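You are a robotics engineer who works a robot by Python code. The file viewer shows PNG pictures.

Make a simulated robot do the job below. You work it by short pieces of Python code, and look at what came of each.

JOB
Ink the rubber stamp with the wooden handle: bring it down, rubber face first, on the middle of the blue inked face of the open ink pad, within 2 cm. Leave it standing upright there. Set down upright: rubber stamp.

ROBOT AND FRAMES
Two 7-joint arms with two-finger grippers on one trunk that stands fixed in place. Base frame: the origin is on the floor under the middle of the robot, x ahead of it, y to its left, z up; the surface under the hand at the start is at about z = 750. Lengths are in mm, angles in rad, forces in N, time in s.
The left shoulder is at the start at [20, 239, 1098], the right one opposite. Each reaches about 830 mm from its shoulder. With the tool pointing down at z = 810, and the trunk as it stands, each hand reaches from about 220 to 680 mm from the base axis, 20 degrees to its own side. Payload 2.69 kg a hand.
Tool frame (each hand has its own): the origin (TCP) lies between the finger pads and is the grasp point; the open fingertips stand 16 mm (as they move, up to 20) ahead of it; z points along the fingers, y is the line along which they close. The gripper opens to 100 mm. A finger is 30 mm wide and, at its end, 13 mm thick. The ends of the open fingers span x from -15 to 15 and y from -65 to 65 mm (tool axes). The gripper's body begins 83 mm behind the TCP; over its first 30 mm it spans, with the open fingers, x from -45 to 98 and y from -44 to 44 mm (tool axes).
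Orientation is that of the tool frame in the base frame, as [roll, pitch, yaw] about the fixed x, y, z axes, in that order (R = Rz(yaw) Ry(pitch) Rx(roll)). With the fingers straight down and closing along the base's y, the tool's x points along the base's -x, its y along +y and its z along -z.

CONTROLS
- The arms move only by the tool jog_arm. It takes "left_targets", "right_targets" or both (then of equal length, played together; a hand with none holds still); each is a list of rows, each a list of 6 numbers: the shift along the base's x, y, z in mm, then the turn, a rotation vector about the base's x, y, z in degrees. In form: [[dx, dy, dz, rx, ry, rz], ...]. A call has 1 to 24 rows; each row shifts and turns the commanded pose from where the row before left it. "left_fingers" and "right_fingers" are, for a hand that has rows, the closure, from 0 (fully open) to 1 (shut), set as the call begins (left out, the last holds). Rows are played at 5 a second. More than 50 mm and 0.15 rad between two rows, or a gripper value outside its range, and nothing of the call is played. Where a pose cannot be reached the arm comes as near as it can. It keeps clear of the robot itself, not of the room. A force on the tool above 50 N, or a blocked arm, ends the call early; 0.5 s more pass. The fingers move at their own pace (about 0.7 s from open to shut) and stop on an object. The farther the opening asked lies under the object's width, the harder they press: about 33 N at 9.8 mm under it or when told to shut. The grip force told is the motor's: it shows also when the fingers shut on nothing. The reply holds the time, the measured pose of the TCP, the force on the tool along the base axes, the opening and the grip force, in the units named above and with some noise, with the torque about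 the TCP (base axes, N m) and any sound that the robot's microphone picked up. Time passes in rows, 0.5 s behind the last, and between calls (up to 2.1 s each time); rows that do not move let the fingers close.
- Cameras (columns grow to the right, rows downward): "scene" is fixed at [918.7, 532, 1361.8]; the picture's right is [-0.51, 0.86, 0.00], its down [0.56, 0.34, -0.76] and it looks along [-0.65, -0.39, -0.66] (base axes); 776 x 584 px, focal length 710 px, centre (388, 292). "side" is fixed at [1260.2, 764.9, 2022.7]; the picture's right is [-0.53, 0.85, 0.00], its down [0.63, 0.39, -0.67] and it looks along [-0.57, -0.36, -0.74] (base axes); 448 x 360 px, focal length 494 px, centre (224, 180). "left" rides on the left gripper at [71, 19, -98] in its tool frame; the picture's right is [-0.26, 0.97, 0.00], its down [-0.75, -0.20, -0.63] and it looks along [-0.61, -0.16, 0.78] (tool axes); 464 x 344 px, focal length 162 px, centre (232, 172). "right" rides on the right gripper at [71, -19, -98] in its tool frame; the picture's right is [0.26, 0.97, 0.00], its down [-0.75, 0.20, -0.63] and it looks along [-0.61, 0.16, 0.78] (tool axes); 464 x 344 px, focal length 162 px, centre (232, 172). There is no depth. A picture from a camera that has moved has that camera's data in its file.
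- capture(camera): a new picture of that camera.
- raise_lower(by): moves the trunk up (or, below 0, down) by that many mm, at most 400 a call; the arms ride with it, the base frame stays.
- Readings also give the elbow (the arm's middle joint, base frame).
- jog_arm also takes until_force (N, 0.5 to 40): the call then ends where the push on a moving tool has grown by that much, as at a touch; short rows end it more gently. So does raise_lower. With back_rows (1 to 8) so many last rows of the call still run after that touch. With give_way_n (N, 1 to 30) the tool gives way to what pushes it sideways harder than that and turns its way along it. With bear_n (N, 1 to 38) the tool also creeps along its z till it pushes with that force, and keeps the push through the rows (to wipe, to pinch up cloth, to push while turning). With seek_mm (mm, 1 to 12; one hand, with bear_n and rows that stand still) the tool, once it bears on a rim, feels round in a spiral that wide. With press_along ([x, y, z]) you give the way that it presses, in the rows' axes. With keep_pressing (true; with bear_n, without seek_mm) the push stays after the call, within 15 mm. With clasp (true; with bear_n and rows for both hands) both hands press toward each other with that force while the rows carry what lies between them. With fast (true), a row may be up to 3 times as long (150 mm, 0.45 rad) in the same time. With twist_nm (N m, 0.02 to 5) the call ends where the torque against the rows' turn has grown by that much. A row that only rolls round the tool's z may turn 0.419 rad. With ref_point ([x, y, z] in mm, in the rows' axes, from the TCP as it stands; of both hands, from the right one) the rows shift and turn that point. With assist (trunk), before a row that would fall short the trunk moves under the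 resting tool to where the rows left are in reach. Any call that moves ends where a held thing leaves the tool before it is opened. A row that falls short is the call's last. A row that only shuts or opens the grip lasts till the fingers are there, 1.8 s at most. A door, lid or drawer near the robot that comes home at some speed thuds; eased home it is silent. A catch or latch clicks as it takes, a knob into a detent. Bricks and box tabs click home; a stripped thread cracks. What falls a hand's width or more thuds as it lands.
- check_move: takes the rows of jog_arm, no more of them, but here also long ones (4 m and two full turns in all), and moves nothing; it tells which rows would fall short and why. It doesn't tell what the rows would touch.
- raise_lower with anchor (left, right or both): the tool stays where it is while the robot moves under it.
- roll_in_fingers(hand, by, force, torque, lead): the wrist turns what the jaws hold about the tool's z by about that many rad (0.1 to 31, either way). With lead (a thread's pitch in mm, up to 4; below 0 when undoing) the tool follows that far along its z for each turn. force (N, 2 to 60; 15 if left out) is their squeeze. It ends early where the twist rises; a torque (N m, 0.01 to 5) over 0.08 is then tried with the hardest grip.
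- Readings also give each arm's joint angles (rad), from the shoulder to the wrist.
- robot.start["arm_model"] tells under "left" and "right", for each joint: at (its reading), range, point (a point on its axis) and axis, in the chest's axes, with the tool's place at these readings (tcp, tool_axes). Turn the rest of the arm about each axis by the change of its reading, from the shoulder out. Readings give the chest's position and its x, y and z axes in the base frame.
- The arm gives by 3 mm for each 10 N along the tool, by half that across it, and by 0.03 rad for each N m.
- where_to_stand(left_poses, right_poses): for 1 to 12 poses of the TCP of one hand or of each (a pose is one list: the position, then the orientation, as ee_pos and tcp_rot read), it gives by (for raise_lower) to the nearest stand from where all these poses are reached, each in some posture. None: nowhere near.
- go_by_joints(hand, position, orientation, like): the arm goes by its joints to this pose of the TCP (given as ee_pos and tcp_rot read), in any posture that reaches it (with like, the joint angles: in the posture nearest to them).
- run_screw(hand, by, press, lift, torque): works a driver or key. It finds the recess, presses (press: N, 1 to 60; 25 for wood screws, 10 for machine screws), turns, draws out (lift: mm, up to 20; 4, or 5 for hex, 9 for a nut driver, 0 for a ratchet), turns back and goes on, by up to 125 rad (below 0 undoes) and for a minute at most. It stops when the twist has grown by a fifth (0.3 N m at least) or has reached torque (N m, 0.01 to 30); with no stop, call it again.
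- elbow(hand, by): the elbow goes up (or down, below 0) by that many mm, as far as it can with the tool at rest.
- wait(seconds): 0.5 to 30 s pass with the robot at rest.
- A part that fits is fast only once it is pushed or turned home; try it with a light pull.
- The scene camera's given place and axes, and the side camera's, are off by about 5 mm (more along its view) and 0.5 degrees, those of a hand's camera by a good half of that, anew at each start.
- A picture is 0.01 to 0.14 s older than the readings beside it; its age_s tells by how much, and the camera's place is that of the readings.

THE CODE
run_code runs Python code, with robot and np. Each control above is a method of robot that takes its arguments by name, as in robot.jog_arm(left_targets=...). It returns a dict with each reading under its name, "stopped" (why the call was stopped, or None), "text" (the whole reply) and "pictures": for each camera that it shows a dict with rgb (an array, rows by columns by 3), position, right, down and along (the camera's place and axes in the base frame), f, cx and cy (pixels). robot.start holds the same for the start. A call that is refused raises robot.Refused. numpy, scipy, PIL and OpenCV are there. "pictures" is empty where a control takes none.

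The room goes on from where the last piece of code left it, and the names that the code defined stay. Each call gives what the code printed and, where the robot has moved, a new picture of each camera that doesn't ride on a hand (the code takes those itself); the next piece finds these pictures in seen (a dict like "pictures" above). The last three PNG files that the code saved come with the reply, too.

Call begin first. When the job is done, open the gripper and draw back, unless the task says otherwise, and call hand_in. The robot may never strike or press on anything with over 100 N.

Request:
begin()

```text
The code runs in /workdir/runs/start0.
t: 0.0
left_ee_pos: [363.0, 356.6, 987.0]
left_tcp_rot: [-3.139, 0.0, 3.141]
left_ft_force: [0.4, -0.2, 0.0]
left_torque: [-0.02, 0.0, 0.01]
left_finger_gap: 100.2
left_gripper_force: 0.0
left_joint angles: [2.875, 0.124, -0.323, 2.11, -0.033, -0.726, -0.319]
left_elbow: [134.7, 288.1, 1398.0]
right_ee_pos: [299.3, 1.9, 1025.9]
right_tcp_rot: [-3.14, -0.002, 3.139]
right_ft_force: [0.8, 0.1, 0.0]
right_torque: [0.01, 0.01, -0.02]
right_finger_gap: 100.1
right_gripper_force: 0.1
right_joint angles: [2.443, 0.201, 1.211, 2.028, 2.325, 1.152, -1.642]
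right_elbow: [233.8, -276.7, 1337.8]
trunk travel left (down, up): [-325.0, 365.0]
chest position: [19.1, -0.4, 1098.0]
chest axes: [[0.9999, -0.0005, -0.0172], [0.0005, 1.0, 0.0], [0.0172, 0.0, 0.9999]]
at 0 s; pictures: scene, side
```

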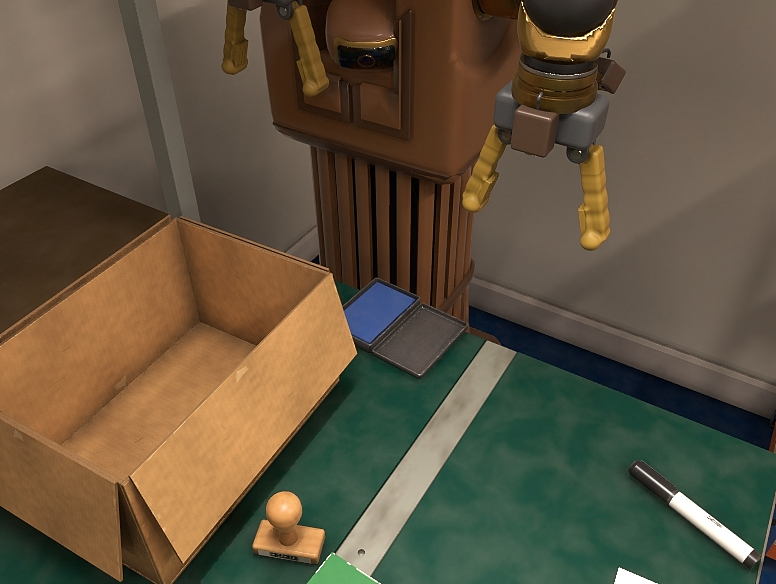

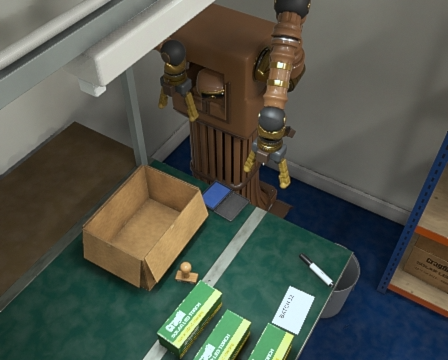

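```python
from PIL import Image
import numpy as np
print(robot.start.keys())
P=robot.start['pictures']
for k,v in P.items(): print(k,{a:b for a,b in v.items() if a!='rgb'})
def ray(p,u,v):
    d=np.array(p['along'])+np.array(p['right'])*(u-p['cx'])/p['f']+np.array(p['down'])*(v-p['cy'])/p['f']
    return np.array(p['position'],float),d/np.linalg.norm(d)
def onz(p,u,v,z):
    o,d=ray(p,u,v); return o+d*(z-o[2])/d[2]
def proj(p,X):
    d=np.array(X)-np.array(p['position']); z=d@np.array(p['along'])
    return np.array([p['cx']+p['f']*(d@np.array(p['right']))/z,p['cy']+p['f']*(d@np.array(p['down']))/z])
def save(p,name,s=2,box=None):
    im=Image.fromarray(np.array(p['rgb']).astype(np.uint8))
    if box: im=im.crop(box)
    im.resize((int(im.width*s),int(im.height*s)),Image.LANCZOS).save(name)
s=P['scene']
print(onz(s,380,311,760),onz(s,288,548,760),onz(s,284,507,820))
L=robot.capture(camera='left'); R=robot.capture(camera='right')
save(L['pictures']['left'],'l.png');save(R['pictures']['right'],'r.png')
save(s,'s.png',3,(220,250,500,584))
```

```text
dict_keys(['stopped', 'text', 't', 'left_ee_pos', 'left_tcp_rot', 'left_ft_force', 'left_torque', 'left_finger_gap', 'left_gripper_force', 'left_joint angles', 'left_elbow', 'right_ee_pos', 'right_tcp_rot', 'right_ft_force', 'right_torque', 'right_finger_gap', 'right_gripper_force', 'right_joint angles', 'right_elbow', 'trunk travel left (down, up)', 'chest position', 'chest axes', 'pictures', 'arm_model'])
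scene {'position': array([ 918.7,  532. , 1361.8]), 'right': array([-0.5119,  0.859 ,  0.    ]), 'down': array([ 0.5628,  0.3354, -0.7555]), 'along': array([-0.649 , -0.3868, -0.6552]), 'f': 709.8, 'cx': 388.0, 'cy': 292.0, 'age_s': 0.032}
right {'position': array([ 227.7,  -15.9, 1122.4]), 'right': array([-2.573e-01,  9.663e-01, -7.000e-04]), 'down': array([0.7508, 0.2004, 0.6295]), 'along': array([ 0.6085,  0.1615, -0.777 ]), 'f': 162.4, 'cx': 232.0, 'cy': 172.0, 'age_s': 0.038}
left {'position': array([ 292.3,  377.4, 1085.5]), 'right': array([ 0.2572,  0.9663, -0.0023]), 'down': array([ 0.7512, -0.1984,  0.6295]), 'along': array([ 0.6079, -0.1636, -0.777 ]), 'f': 162.4, 'cx': 232.0, 'cy': 172.0, 'age_s': 0.041}
side {'position': array([1260.2,  764.9, 2022.7]), 'right': array([-0.5281,  0.8492,  0.    ]), 'down': array([ 0.6283,  0.3908, -0.6727]), 'along': array([-0.5712, -0.3553, -0.7399]), 'f': 494.5, 'cx': 224.0, 'cy': 180.0, 'age_s': 0.029}
[359.00664084 186.73555218 760.        ] [676.14680794 281.04329153 760.        ] [671.39434509 280.07061455 820.        ]
at 0 s; pictures: l.png, r.png, s.png
```

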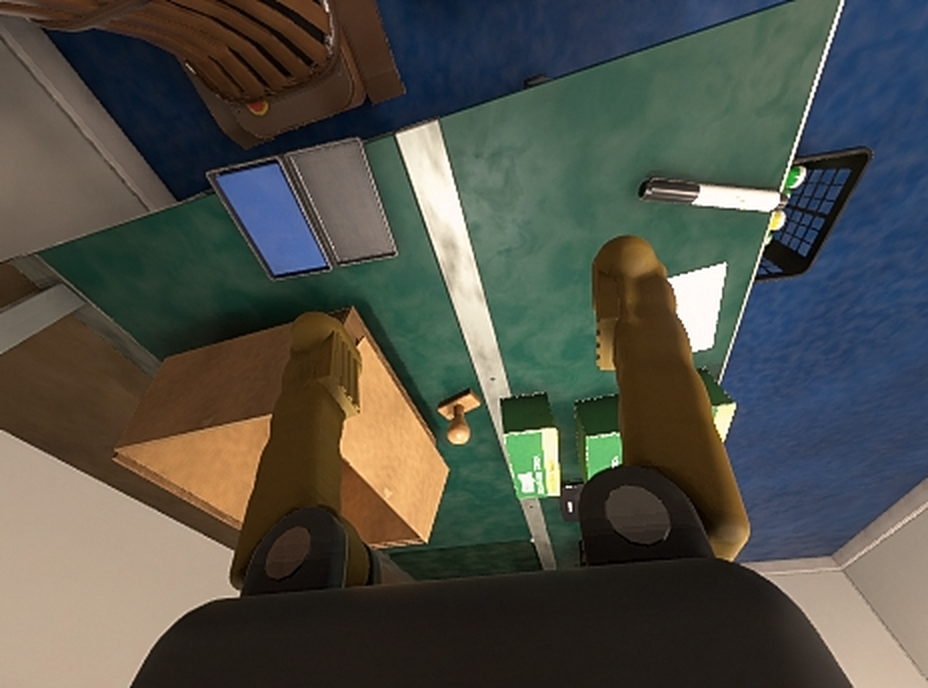

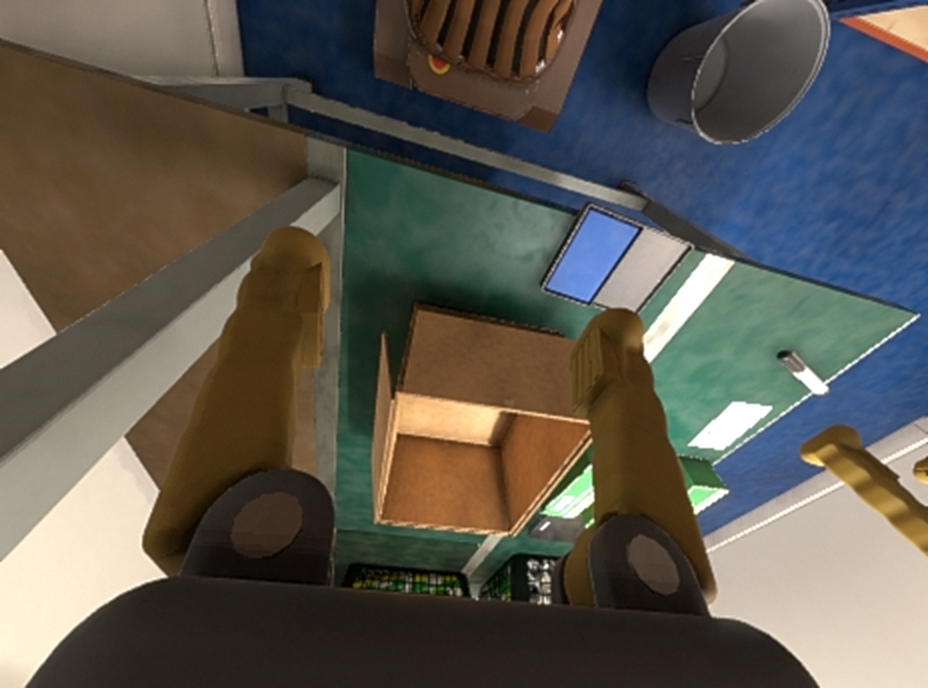

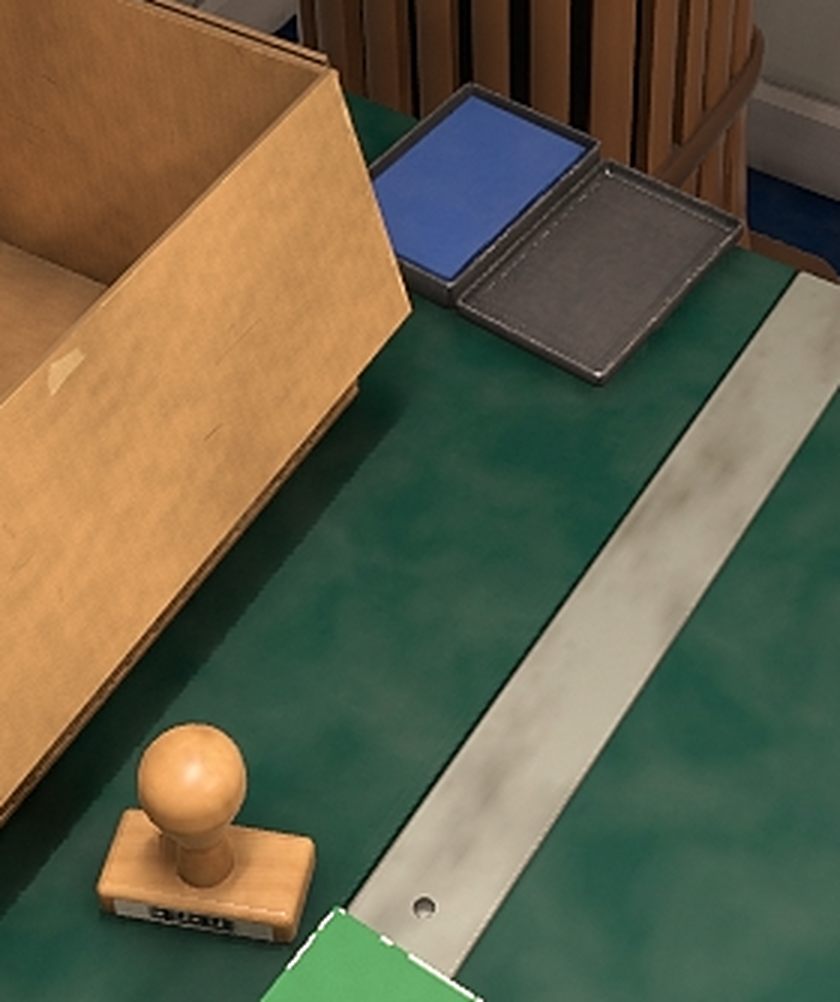

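```python
np.set_printoptions(precision=1,suppress=True)
l=L['pictures']['left']; r=R['pictures']['right']; sd=P['side']
def tri(obs):
    A=np.zeros((3,3));b=np.zeros(3)
    for p,u,v in obs:
        o,d=ray(p,u,v);M=np.eye(3)-np.outer(d,d);A+=M;b+=M@o
    X=np.linalg.solve(A,b)
    return X,[np.round(proj(p,X)-[u,v],1) for p,u,v in obs]
print(tri([(s,378,282),(l,107.5,88.5),(r,295,103.5)]))
print(tri([(s,416.3,300),(l,137.5,80),(r,319.5,114)]))
print(tri([(s,369,343.7),(l,164,133.5),(r,294.5,151.5)]))
print(tri([(l,139,138.5),(r,273.5,143.5)]))
print('knob',tri([(s,284,508.5),(l,229,216),(sd,186,266)]))
print('box',tri([(s,331,273),(r,295,209.5),(sd,203,191)]))
print('box',tri([(s,124,483),(l,224,234),(r,256,266),(sd,146,260)]))
print('flap',tri([(s,357,353),(l,177,154)]))
for uv in [(253,547),(318,563),(325,531),(262,521)]: print(onz(s,*uv,772))
save(l,'l.png',5,(170,140,310,270)); save(sd,'sd.png',4,(80,150,320,360))
```

```text
(array([298.5, 143.1, 752.4]), [array([-2.4, -4.2]), array([ 3.6, -2.1]), array([-1.1,  1.1])])
(array([303.1, 205.7, 753.1]), [array([-1.6, -4.9]), array([ 4.5, -0.6]), array([-1.6,  0.1])])
(array([406.6, 198.6, 755.9]), [array([-1., -4.]), array([ 2.7, -0.9]), array([-1.3,  0.2])])
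(array([398.5, 136.3, 760.9]), [array([-0.4, -1.5]), array([-0.5,  1.2])])
knob (array([664. , 269.1, 805.8]), [array([-3.3, -4.5]), array([ 0. , -0.1]), array([0.9, 1.3])])
box (array([466.1, 193. , 899.4]), [array([-1. ,  0.4]), array([ 1.9, -0.4]), array([-1.,  0.])])
box (array([741.2, 205.7, 873.7]), [array([24.5, 10.6]), array([-9.4, 21. ]), array([  0.7, -12. ]), array([4.2, 3.9])])
flap (array([450.2, 209.9, 779.3]), [array([-1.3, -1.1]), array([ 0.8, -0.4])])
[696.3 258.5 772. ]
[678.9 317.3 772. ]
[650.2 305.  772. ]
[671.6 249.2 772. ]
at 0 s; pictures: l.png, sd.png
```

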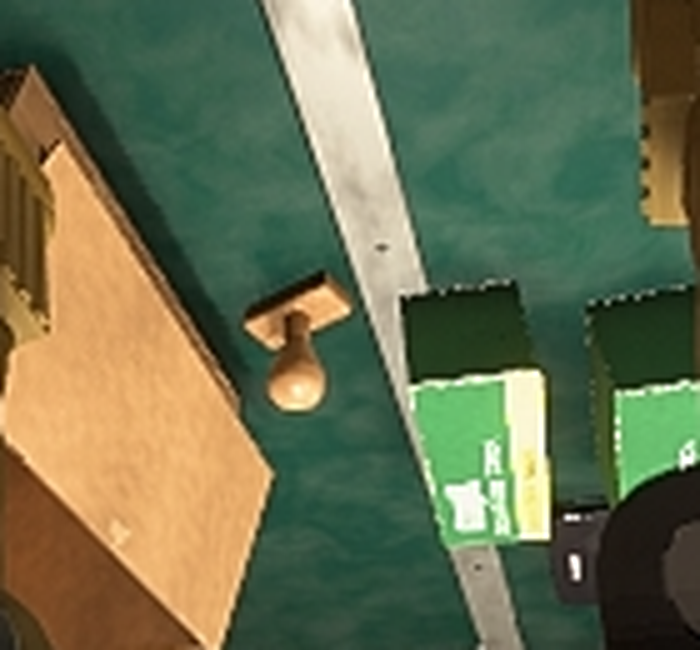

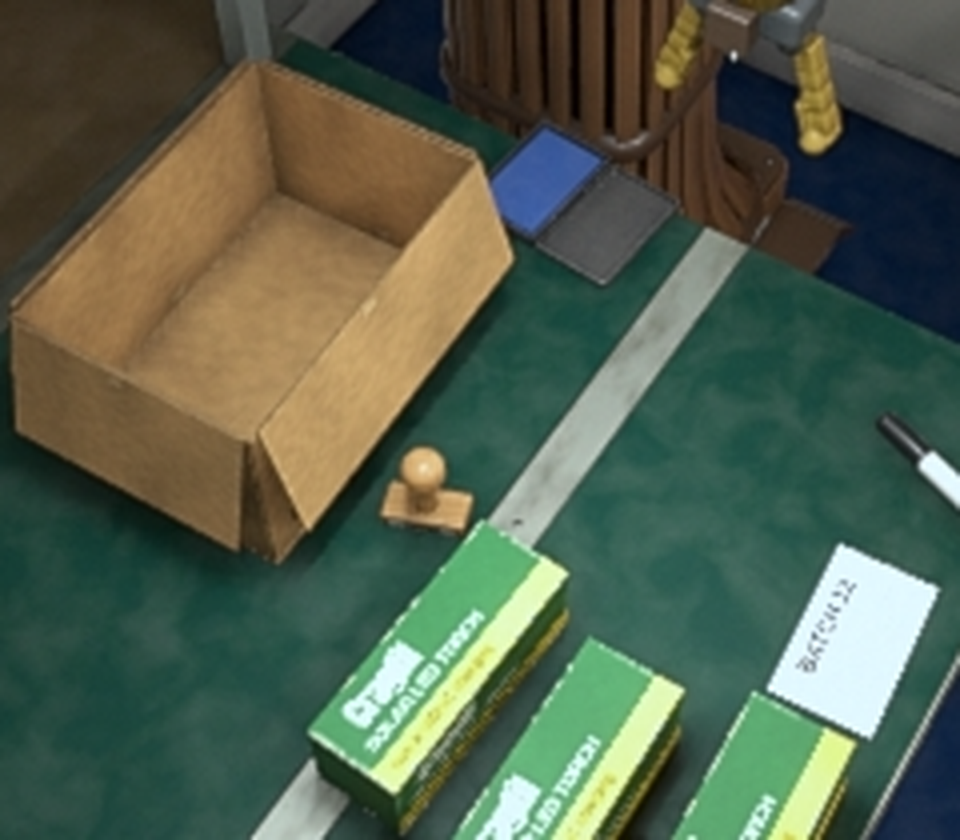

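```python
from scipy.spatial.transform import Rotation as Rot
def rpy(yawdeg): return [np.pi,0,np.pi+np.radians(yawdeg)]
for ya,yb in [(-68,0),(-34,34),(0,68),(18,86),(-50,18)]:
    try:
        w=robot.where_to_stand(left_poses=[[668,275,805]+rpy(ya),[668,275,950]+rpy(ya),[352,171,950]+rpy(yb),[352,171,815]+rpy(yb)])
        print(ya,yb,w['text'])
    except Exception as e: print(e)
    c=robot.check_move(left_targets=[[250,-60,-20,0,0,ya],[55,-21,0,0,0,0],[0,0,-160,0,0,0]])
    print(c['text'])
print(robot.start['arm_model']['left'])
```

```text
-68 0 by: None
left hand would fall short: row 2, 3 (row 2: the arm is stretched; short by 32.0 mm and 0.0 rad; no clear posture reaches the last pose from here; it does with the tool turned by [0.192, -0.489, 0.0] rad about the base axes; with assist the robot looks for a place from which the rows are in reach)
-34 34 by: None
left hand would fall short: row 2, 3 (row 2: the arm is stretched; short by 33.0 mm and 0.0 rad; no clear posture reaches the last pose from here; it does with the tool turned by [0.105, -0.506, 0.0] rad about the base axes; with assist the robot looks for a place from which the rows are in reach)
0 68 by: None
left hand would fall short: row 2, 3 (row 2: the arm is stretched; short by 33.0 mm and 0.0 rad; no clear posture reaches the last pose from here; it does with the tool turned by [0.0, -0.524, 0.0] rad about the base axes; with assist the robot looks for a place from which the rows are in reach)
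18 86 by: None
left hand would fall short: row 2, 3 (row 2: the arm is stretched; short by 32.0 mm and 0.0 rad; no clear posture reaches the last pose from here; it does with the tool turned by [0.157, -0.506, 0.0] rad about the base axes; with assist the robot looks for a place from which the rows are in reach)
-50 18 by: None
left hand would fall short: row 2, 3 (row 2: the arm is stretched; short by 33.0 mm and 0.0 rad; no clear posture reaches the last pose from here; it does with the tool turned by [-0.052, -0.524, 0.0] rad about the base axes; with assist the robot looks for a place from which the rows are in reach)
{'at': [2.87526, 0.12374, -0.32306, 2.10975, -0.03281, -0.72588, -0.32027], 'range': [[-1.15192, 2.96706], [-0.40143, 2.56563], [-2.56563, 2.56563], [0.03491, 2.51327], [-2.86234, 2.86234], [-2.00713, 2.00713], [-3.00197, 3.00197]], 'point': [[1.1, 169.7, 0.5], [1.1, 238.8, 0.5], [24.8, 250.7, 93.5], [106.9, 287.9, 302.5], [189.2, 315.5, 253.6], [321.8, 357.4, 106.5], [323.6, 357.3, 51.5]], 'axis': [[0.0, -1.0, 0.0], [-0.9691, 0.0, 0.2465], [-0.2446, -0.1234, -0.9617], [-0.3365, 0.941, -0.0352], [-0.6549, -0.207, 0.7268], [0.3141, -0.9493, 0.0126], [-0.0336, 0.0022, 0.9994]], 'slides': [False, False, False, False, False, False, False], 'tcp': [328.7, 357.0, -98.4], 'tool_axes': [[-0.9994, 0.0005, -0.0336], [0.0005, 1.0, -0.0022], [0.0336, -0.0022, -0.9994]]}
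at 0 s; pictures: scene, side
```

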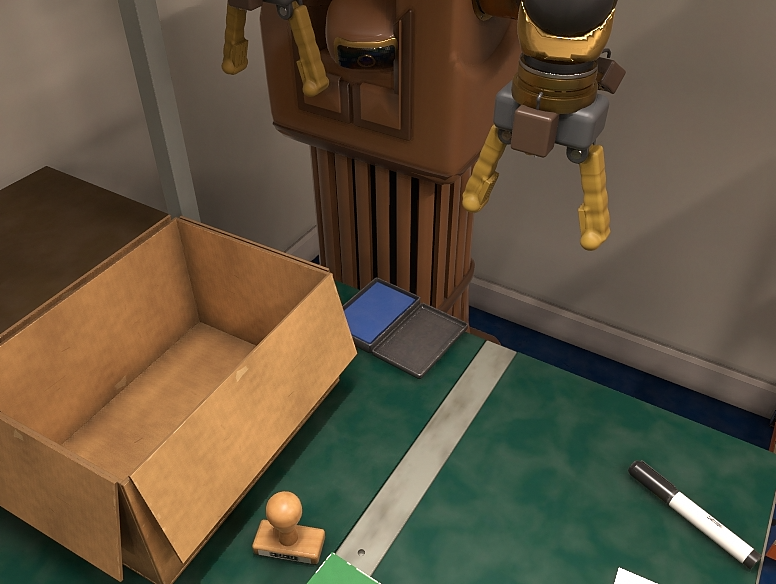

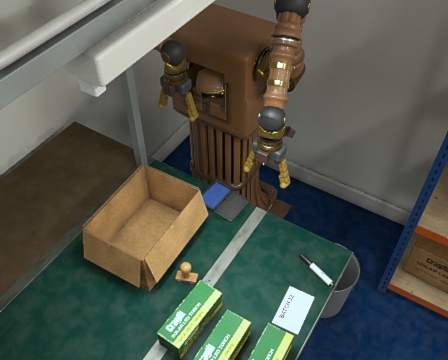

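```python
st={'r':robot.start}
def pose(h='left'):
    r=st['r']; return np.array(r[h+'_ee_pos'],float),Rot.from_euler('xyz',r[h+'_tcp_rot'])
def ori(az,tilt):
    return Rot.from_euler('z',az,degrees=True)*Rot.from_euler('y',-tilt,degrees=True)*Rot.from_euler('xyz',[np.pi,0,np.pi])
def rows(p,Rr=None,h='left',step=25,astep=5):
    p0,R0=pose(h); d=np.array(p,float)-p0
    rv=np.zeros(3) if Rr is None else np.degrees((Rr*R0.inv()).as_rotvec())
    n=int(max(1,np.ceil(np.linalg.norm(d)/step),np.ceil(np.linalg.norm(rv)/astep)))
    return [[float(x) for x in np.r_[d/n,rv/n]]]*n
def show(r,h='left'):
    print(r['stopped'],'pos',r[h+'_ee_pos'],'rot',r[h+'_tcp_rot'],'F',r[h+'_ft_force'],'gap',r[h+'_finger_gap'],'gf',r[h+'_gripper_force'],'elbow',r[h+'_elbow'],'q',r[h+'_joint angles'])
def go(p,Rr=None,h='left',step=25,astep=5,**kw):
    rw=rows(p,Rr,h,step,astep)+[[0]*6]
    r=robot.jog_arm(**{h+'_targets':rw},**kw); st['r']=r; show(r,h); return r
def cap(c='left'):
    return robot.capture(camera=c)['pictures'][c]
print('post',onz(s,190,222,750),onz(r,160,92,750))
print(robot.check_move(left_targets=rows([330,220,920],ori(0,0)))['text'])
go([330,220,920],ori(0,0)); a1=cap(); save(a1,'a1.png')
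go([290,190,860],ori(0,0)); a2=cap(); save(a2,'a2.png')
```

```text
post [ 326.9 -162.8  750. ] [ 348.6 -141.2  750. ]
every row is in reach
None pos [327.1, 220.0, 919.3] rot [-3.139, -0.002, 3.141] F [0.3, -0.3, -0.7] gap 100.2 gf 0.1 elbow [161.0, 211.1, 1391.6] q [2.786, -0.079, 0.03, 2.361, 0.164, -0.41, -0.094]
None pos [289.8, 190.4, 861.4] rot [3.136, 0.004, 3.141] F [0.4, 0.4, -0.4] gap 100.2 gf 0.1 elbow [201.5, 191.6, 1360.8] q [2.628, -0.129, 0.155, 2.482, 0.234, -0.117, -0.035]
at 4 s; pictures: scene, side, a1.png, a2.png
```

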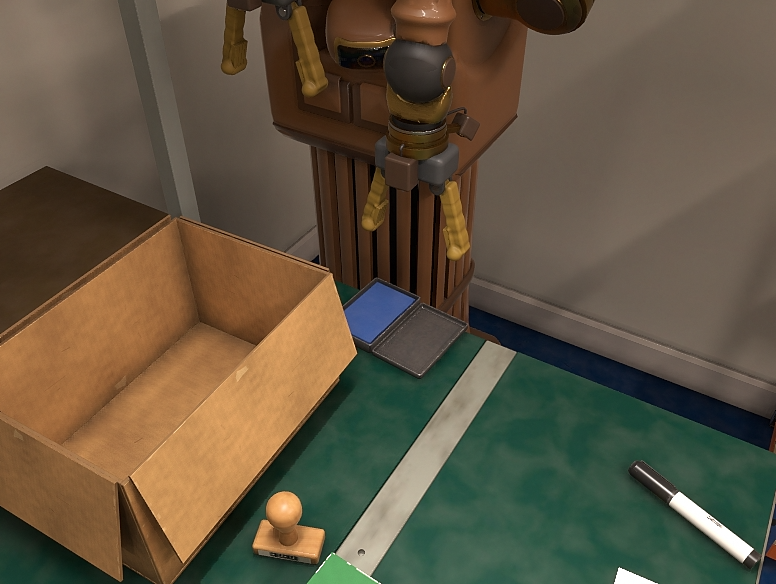

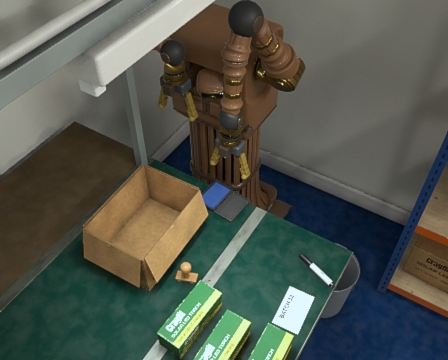

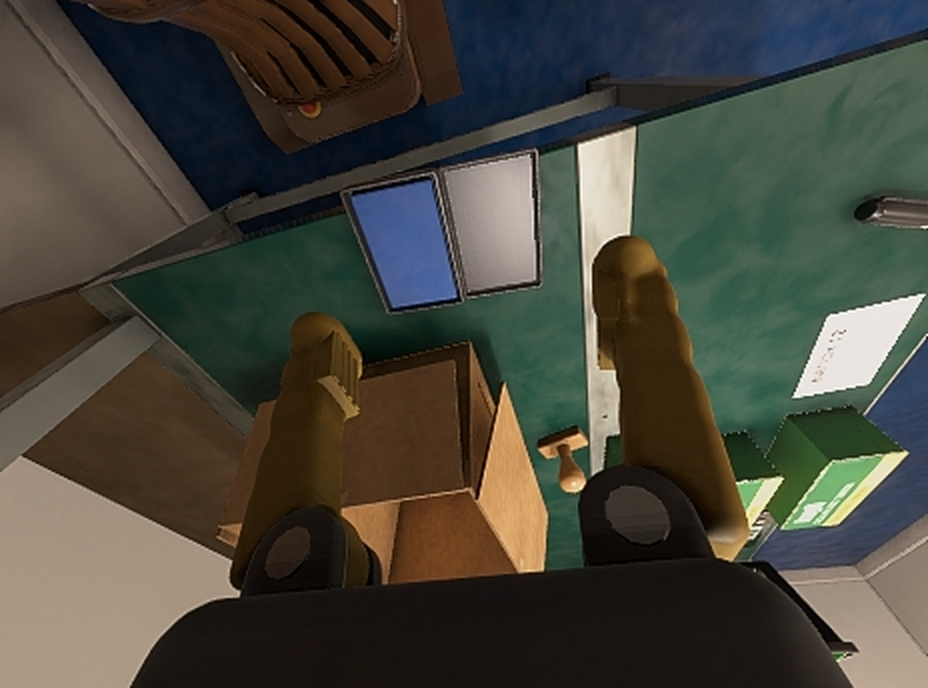

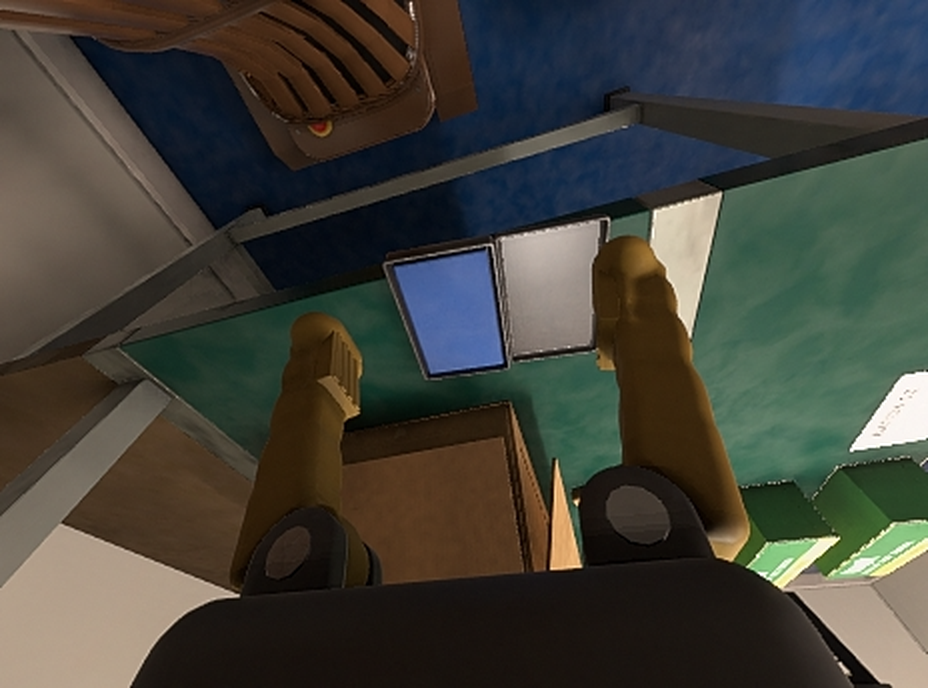

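```python
import cv2
def bluequad(p,seed):
    im=np.array(p['rgb']).astype(float)
    k=4
    big=cv2.resize(im,None,fx=k,fy=k,interpolation=cv2.INTER_CUBIC)
    sv=big[int(seed[1]*k),int(seed[0]*k)]
    b=big[...,2]-big[...,0]
    m=((b>0.5*(sv[2]-sv[0]))&(big[...,2]>0.6*sv[2])).astype(np.uint8)
    n,lab=cv2.connectedComponents(m); m=(lab==lab[int(seed[1]*k),int(seed[0]*k)]).astype(np.uint8)
    c=max(cv2.findContours(m,cv2.RETR_EXTERNAL,cv2.CHAIN_APPROX_NONE)[0],key=len)
    return (c[:,0,:]+0.5)/k
for z in (750,755,760,765):
  for nm,p,seed in [('l',l,(135,110)),('r',r,(296,128)),('a1',a1,(203,122)),('a2',a2,(226,156))]:
    c=bluequad(p,seed); W=np.array([onz(p,u,v,z)[:2] for u,v in c],np.float32)
    print(z,nm,np.round(np.hstack(cv2.minAreaRect(W)),1))
print('flap',tri([(a1,252,191),(a2,277.5,229.5),(s,357,353)]))
print('boxbottom',tri([(a1,235.5,170.5),(a2,255,200.5),(l,177,154)]))
go([330,280,930],ori(0,0))
go([540,320,930],ori(0,0)); b1=cap(); save(b1,'b1.png')
```

```text
750 l [353.9 160.4  64.5 103.4  85.7]
750 r [353.  175.7  64.6 104.1  85.6]
750 a1 [358.1 164.2  65.4 104.9  85.5]
750 a2 [361.  166.6  65.7 105.2  85.6]
755 l [353.  163.7  63.6 101.8  85.7]
755 r [351.4 173.2  63.7 102.7  85.6]
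755 a1 [356.2 165.6  64.2 102.9  85.5]
755 a2 [357.6 167.7  64.2 102.6  85.6]
760 l [352.1 166.9  62.6 100.3  85.7]
760 r [349.7 170.6  62.9 101.3  85.6]
760 a1 [354.4 167.   63.  101.   85.5]
760 a2 [354.3 168.7  62.6 100.1  85.6]
765 l [351.2 170.1  61.6  98.7  85.7]
765 r [348.  168.   62.   99.9  85.6]
765 a1 [352.6 168.4  61.7  99.1  85.5]
765 a2 [350.9 169.8  61.   97.6  85.6]
flap (array([474.7, 222.8, 809.3]), [array([ 1.5, -0.6]), array([ 1. , -1.1]), array([-4.3, -2.2])])
boxbottom (array([465.9, 191.8, 750.2]), [array([-0.1, -0.3]), array([-0. ,  0.3]), array([0.1, 0. ])])
None pos [330.7, 280.4, 928.8] rot [-3.134, -0.004, 3.14] F [0.0, 0.2, 0.0] gap 100.2 gf 0.0 elbow [153.8, 255.7, 1393.7] q [2.805, 0.031, -0.145, 2.337, 0.059, -0.454, -0.201]
None pos [540.5, 319.8, 930.6] rot [3.139, -0.001, 3.141] F [0.7, 0.2, -1.1] gap 100.2 gf 0.1 elbow [271.4, 271.5, 1299.7] q [2.339, 0.096, -0.136, 1.41, 0.042, -0.908, -0.19]
at 8 s; pictures: scene, side, b1.png
```

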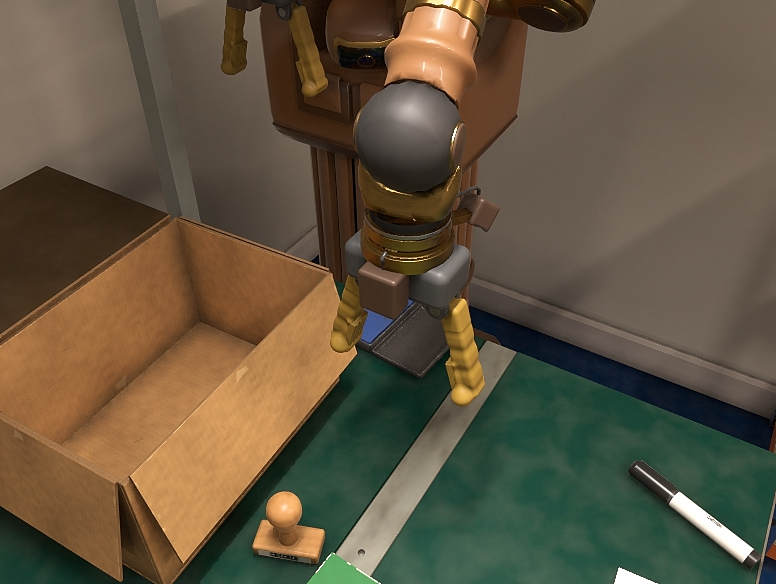

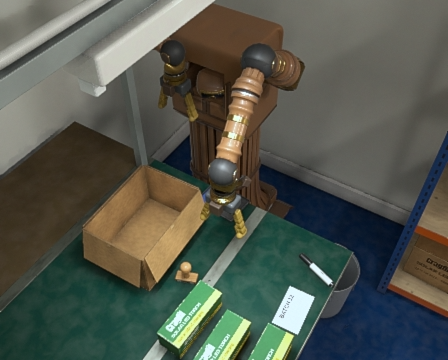

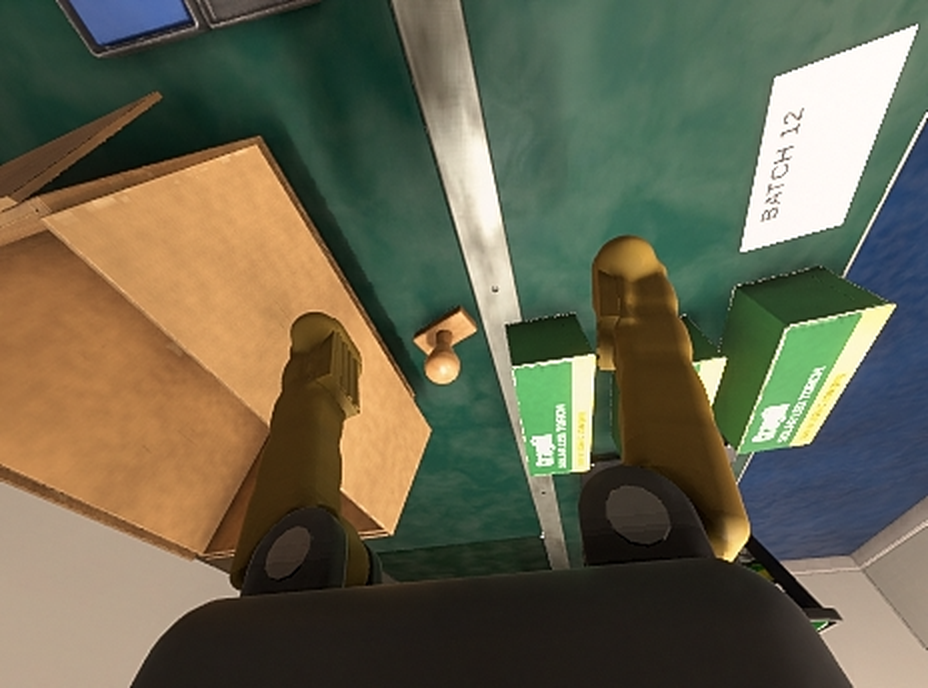

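```python
go([590,300,870],ori(0,0)); b2=cap(); save(b2,'b2.png')
print('knob',tri([(b1,221,183.5),(a1,286,239.5),(l,229.4,216.5)]))
print('knob',tri([(b1,221,183.5),(a1,286,239.5),(l,229.4,216.5),(s,284,508.5)]))
print('green',tri([(b1,256.5,183),(s,333,554),(l,252,217)]))
print('flap near',tri([(b1,129,72),(s,357,353),(a1,252,191)]))
print('flap far',tri([(b1,215.5,215),(s,185,562),(l,224.5,235)]))
print('nearflap',tri([(b1,80,47.5),(a1,228,180),(a2,251.5,218)]))
save(b1,'b1z.png',8,(180,130,280,220))
save(b2,'b2z.png',8,(180,130,280,230))
```

```text
None pos [591.4, 297.6, 870.2] rot [3.137, -0.001, 3.141] F [-1.0, 0.4, -0.2] gap 100.2 gf 0.0 elbow [313.7, 261.6, 1231.4] q [2.089, 0.065, -0.098, 1.133, 0.063, -0.939, -0.143]
knob (array([659.4, 270.3, 812.3]), [array([ 0.4, -0. ]), array([ 0.2, -0.4]), array([-0.4,  0.3])])
knob (array([665.4, 270.5, 807.2]), [array([1.7, 0.4]), array([-0.2, -1.1]), array([0.2, 0. ]), array([-3.2, -3.5])])
green (array([680.3, 333. , 807.5]), [array([1.1, 0.2]), array([-3.4, -2.1]), array([ 0.3, -0.7])])
flap near (array([471. , 222.4, 809.5]), [array([4.1, 2.5]), array([-2.8, -4.5]), array([ 0.9, -1.8])])
flap far (array([748.8, 231.4, 809.3]), [array([ 1.3, -0.1]), array([-3.6, -3.5]), array([ 0.2, -0.7])])
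nearflap (array([435.4, 185. , 810.3]), [array([0.8, 0.2]), array([-0.3, -0.8]), array([0.1, 1. ])])
at 10 s; pictures: scene, side, b2.png, b1z.png, b2z.png
```

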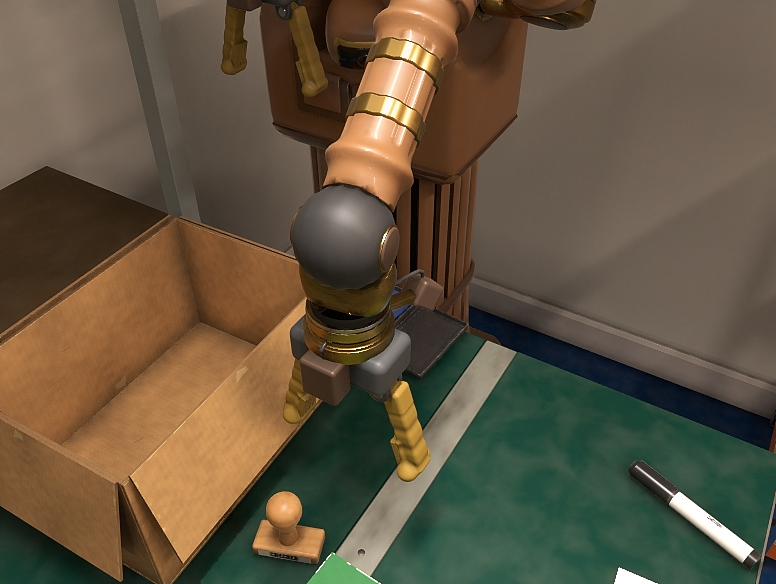

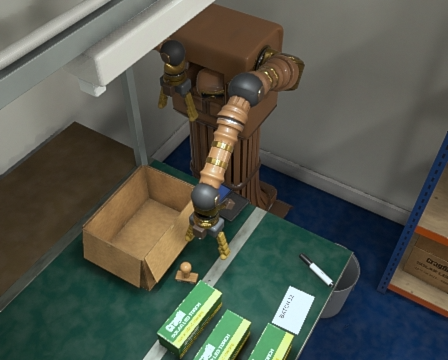

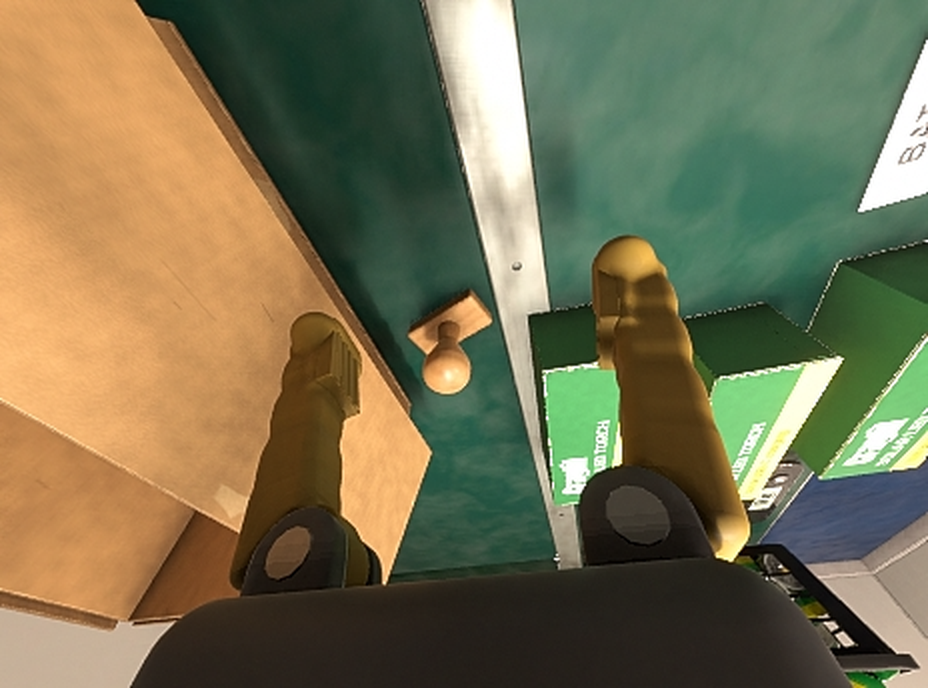

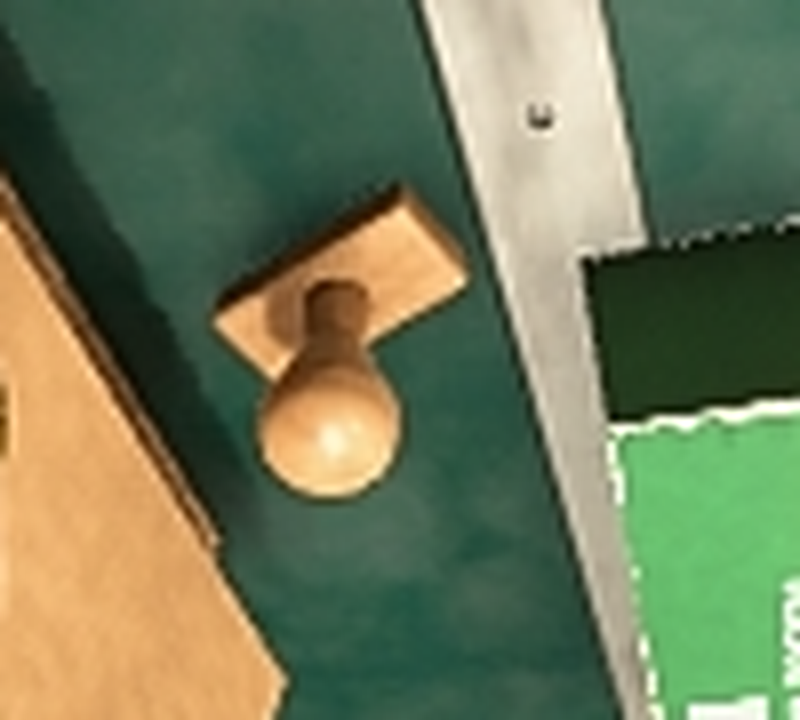

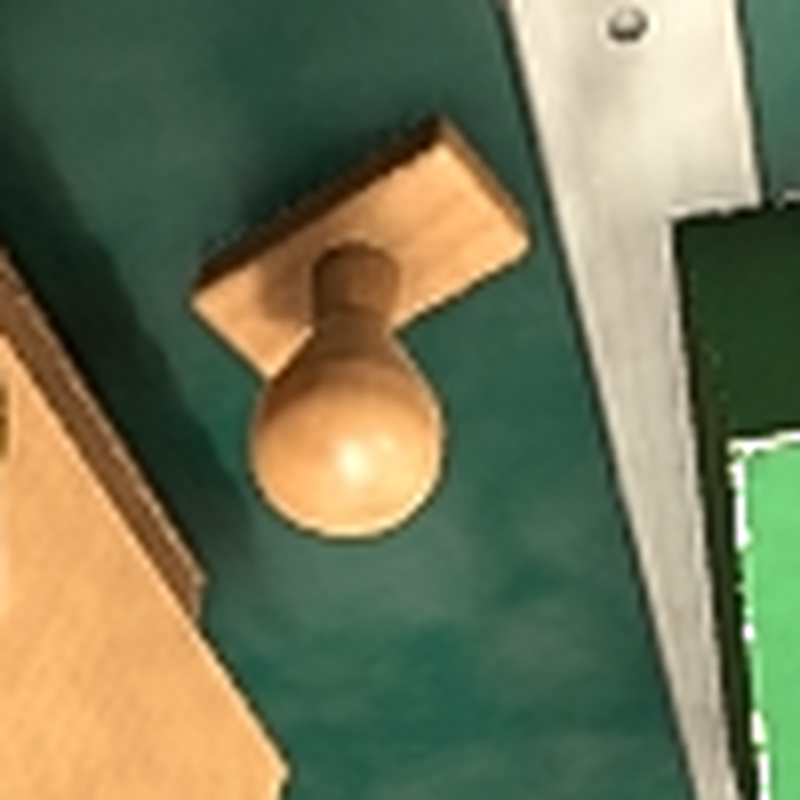

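```python
z8=lambda u,v:(180+u/8,130+v/8)
K,e=tri([(b2,223.4,185.25),(b1,221.25,183.4),(a1,286,239.5),(l,229.4,216.5)]); print(K,e)
print('diam',2*11.9/162.4*((K-b2['position'])@b2['along']))
for z in (765,770,775):
    c=[onz(b2,*z8(*q),z) for q in [(192,298),(445,140),(530,245)]]
    d=c[1]-c[0]; print(z,(c[0]+c[2])/2,np.linalg.norm(d),np.linalg.norm(c[2]-c[1]),np.degrees(np.arctan2(d[1],d[0])))
    c=[onz(b1,*z8(*q),z) for q in [(213,320),(405,200),(470,278)]]
    d=c[1]-c[0]; print(z,(c[0]+c[2])/2,np.linalg.norm(d),np.linalg.norm(c[2]-c[1]),np.degrees(np.arctan2(d[1],d[0])))
print('green',tri([(b1,256.5,183.5),(b2,*z8(733,445)),(l,252,217)]))
print('flap far',tri([(b1,215.8,215.5),(b2,*z8(288,775)),(l,224.5,235)]))
def prpy(p,Rr): return [float(x) for x in list(p)+list(Rr.as_euler('xyz'))]
for az,t in [(-15,15),(-15,20),(-15,25),(0,20)]:
    print(az,t,robot.where_to_stand(left_poses=[prpy([660,271,810],ori(az,t)),prpy([660,271,880],ori(az,t)),prpy([352,169,822],ori(az+68,t)),prpy([352,169,900],ori(az+68,t))])['text'])
```

```text
[659.1 270.2 812.5] [array([ 0.6, -0.1]), array([0.1, 0.1]), array([ 0.1, -0.4]), array([-0.5,  0.3])]
diam 31.171207723988488
765 [659.3 269.6 765. ] 60.308780893911056 28.090746622712448 110.76905139439847
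765 [659.  270.2 765. ] 61.30884497680549 28.193966602563833 111.25455438764602
770 [655.8 270.8 770. ] 58.81820301714611 27.396462227687387 110.76905139439847
770 [655.4 271.6 770. ] 60.13703983581153 27.655091094105043 111.25455438764607
775 [652.4 272.  775. ] 57.32762514038104 26.702177832662347 110.76905139439842
775 [651.9 272.9 775. ] 58.96523469481746 27.116215585646252 111.25455438764591
green (array([679.1, 331.2, 809.8]), [array([0.1, 0.3]), array([ 0.5, -0.1]), array([-0.3, -0.2])])
flap far (array([739.1, 233.2, 817.9]), [array([ 0.1, -0. ]), array([ 0.3, -0.4]), array([-0.2,  0.2])])
-15 15 by: None
-15 20 by: 0.0
-15 25 by: -100.0
0 20 by: 0.0
at 10 s; pictures: scene, side
```

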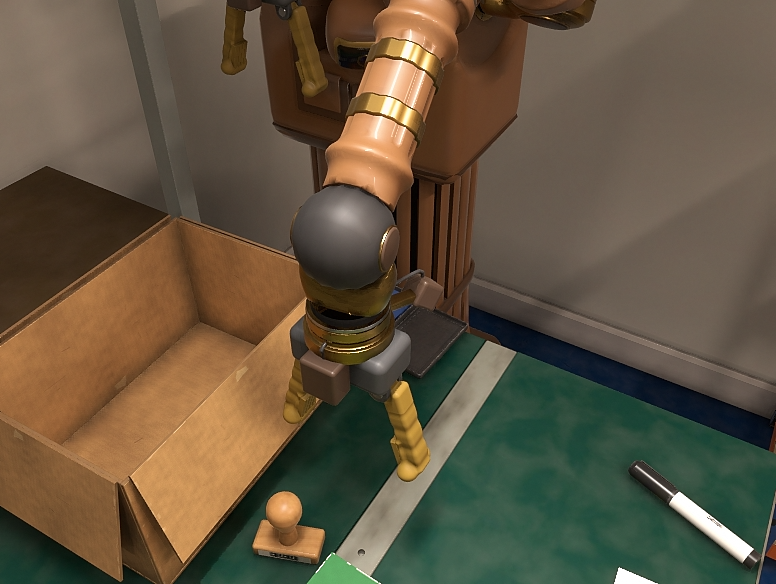

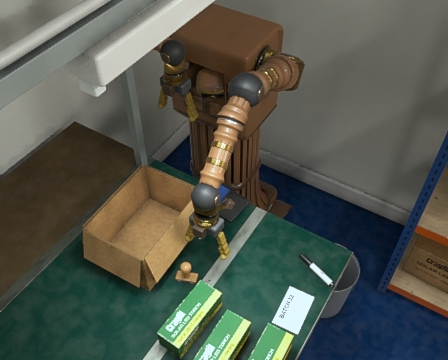

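```python
Rg=ori(-45,25); zt=Rg.apply([0,0,1]); print(zt)
pre=K-70*zt
go([590,315,905],ori(0,0),left_fingers=0.53)
rw=rows(pre,Rg)
print(robot.check_move(left_targets=rw+[[float(x) for x in 70*zt]+[0,0,0],[0,0,60,0,0,0],[-160,30,0,0,0,0],[-147,-60,0,0,0,65],[0,-71,0,0,0,0],[0,0,-50,0,0,0]])['text'])
```

```text
[ 0.3 -0.3 -0.9]
None pos [588.1, 317.9, 903.9] rot [-3.136, 0.003, -3.138] F [0.5, -0.7, 0.1] gap 46.7 gf 0.1 elbow [306.7, 273.0, 1249.7] q [2.157, 0.101, -0.112, 1.14, 0.052, -0.997, -0.169]
every row is in reach
at 11 s; pictures: scene, side
```

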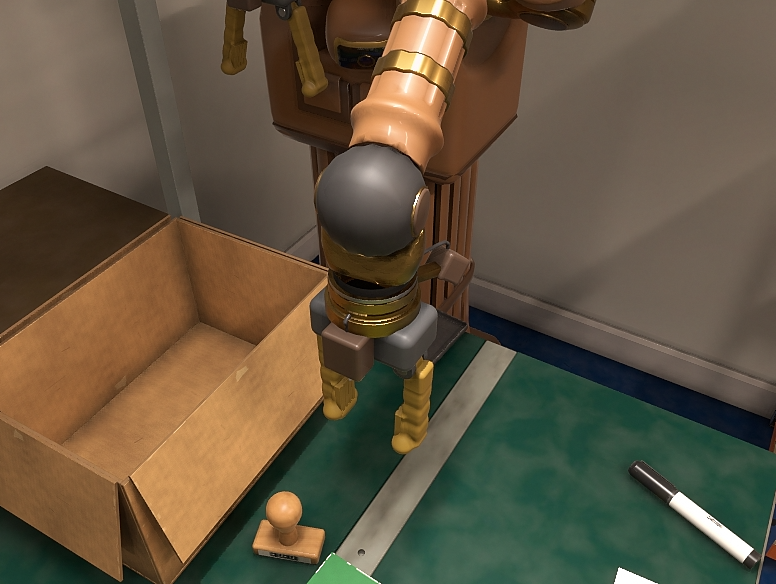

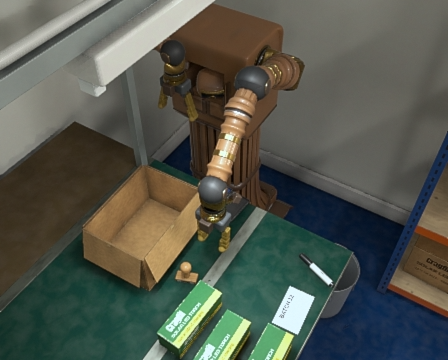

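```python
go(pre,Rg,step=15,astep=4); st['r']=robot.wait(seconds=0.5); show(st['r']); print(pre)
c1=cap()
from PIL import ImageDraw
def mark(p,pts,name,s=6,box=(160,110,320,250)):
    im=Image.fromarray(np.array(p['rgb']).astype(np.uint8)).crop(box); im=im.resize((im.width*s,im.height*s),Image.LANCZOS)
    d=ImageDraw.Draw(im)
    for X,col in pts:
        u,v=(proj(p,X)-box[:2])*s; d.line([u-8,v,u+8,v],fill=col,width=2); d.line([u,v-8,u,v+8],fill=col,width=2)
    im.save(name)
mark(c1,[(K,'red'),(pose()[0],'cyan')],'c1z.png'); save(c1,'c1.png')
```

```text
None pos [637.6, 290.2, 876.5] rot [3.138, 0.434, 2.355] F [0.0, 0.0, 0.1] gap 46.7 gf 0.0 elbow [297.7, 358.4, 1218.8] q [2.073, 0.4, 0.262, 1.169, -0.065, -0.667, -1.019]
None pos [637.6, 290.0, 876.5] rot [3.138, 0.434, 2.355] F [0.0, 0.3, 0.0] gap 46.7 gf 0.1 elbow [297.7, 358.4, 1218.8] q [2.073, 0.401, 0.262, 1.169, -0.065, -0.665, -1.019]
[638.1 291.1 875.9]
at 14 s; pictures: scene, side, c1z.png, c1.png
```

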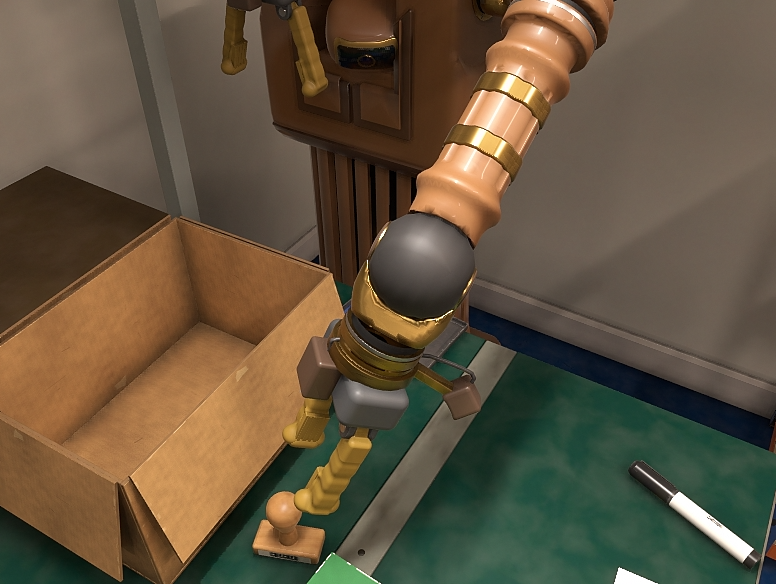

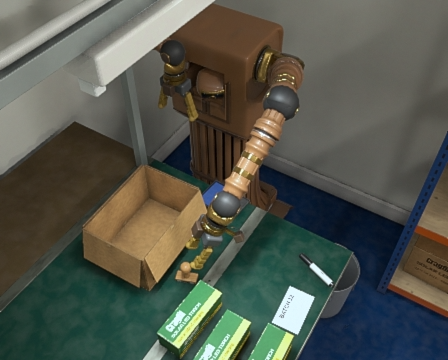

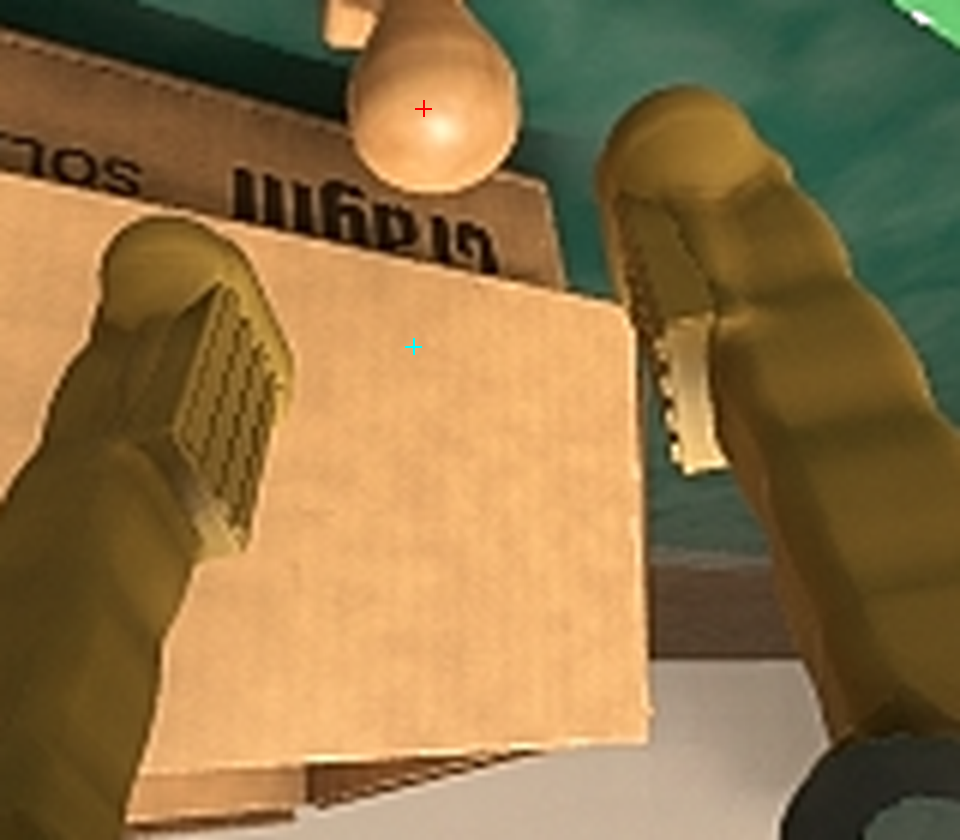

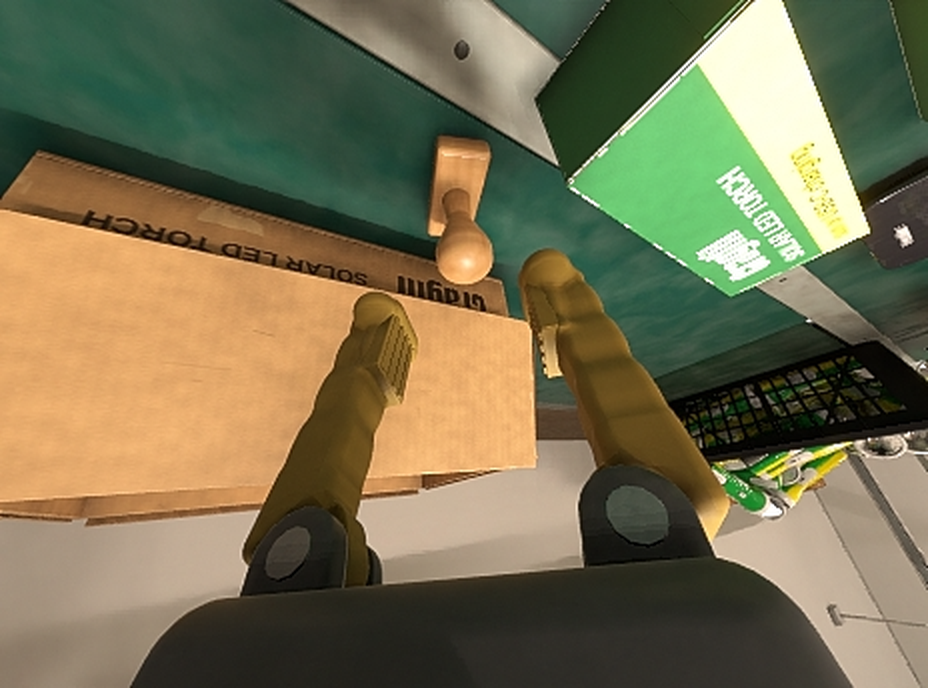

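```python
K2,e=tri([(c1,160+434/6,110+107/6),(b2,223.4,185.25),(b1,221.25,183.4),(a1,286,239.5),(l,229.4,216.5)]); print(K2,e)
print('flap far',tri([(b1,215.8,215.5),(b2,*z8(288,775)),(c1,160+630/6,110+305/6)]))
go(K2-30*zt,Rg,step=6,until_force=4)
c2=cap(); p0,R0=pose()
pts=[(K2,'red'),(p0,'cyan')]+[(p0+R0.apply([x,y,z]),'white') for x in(-10,10) for y in(-23.3,23.3) for z in (-12,12)]
mark(c2,pts,'c2z.png')
```

```text
[660.7 270.  811.2] [array([-0.6, -0. ]), array([0.8, 0.1]), array([0.3, 0.3]), array([-0. , -0.5]), array([-0.4,  0.3])]
flap far (array([745.4, 230.4, 813.3]), [array([-0.1,  0.1]), array([ 0.1, -0.5]), array([0.1, 0.3])])
None pos [652.8, 278.7, 838.7] rot [-3.14, 0.435, 2.358] F [-0.1, 0.2, 0.0] gap 46.7 gf 0.0 elbow [315.6, 342.9, 1184.0] q [1.944, 0.365, 0.302, 1.052, -0.047, -0.66, -1.033]
at 16 s; pictures: scene, side, c2z.png
```

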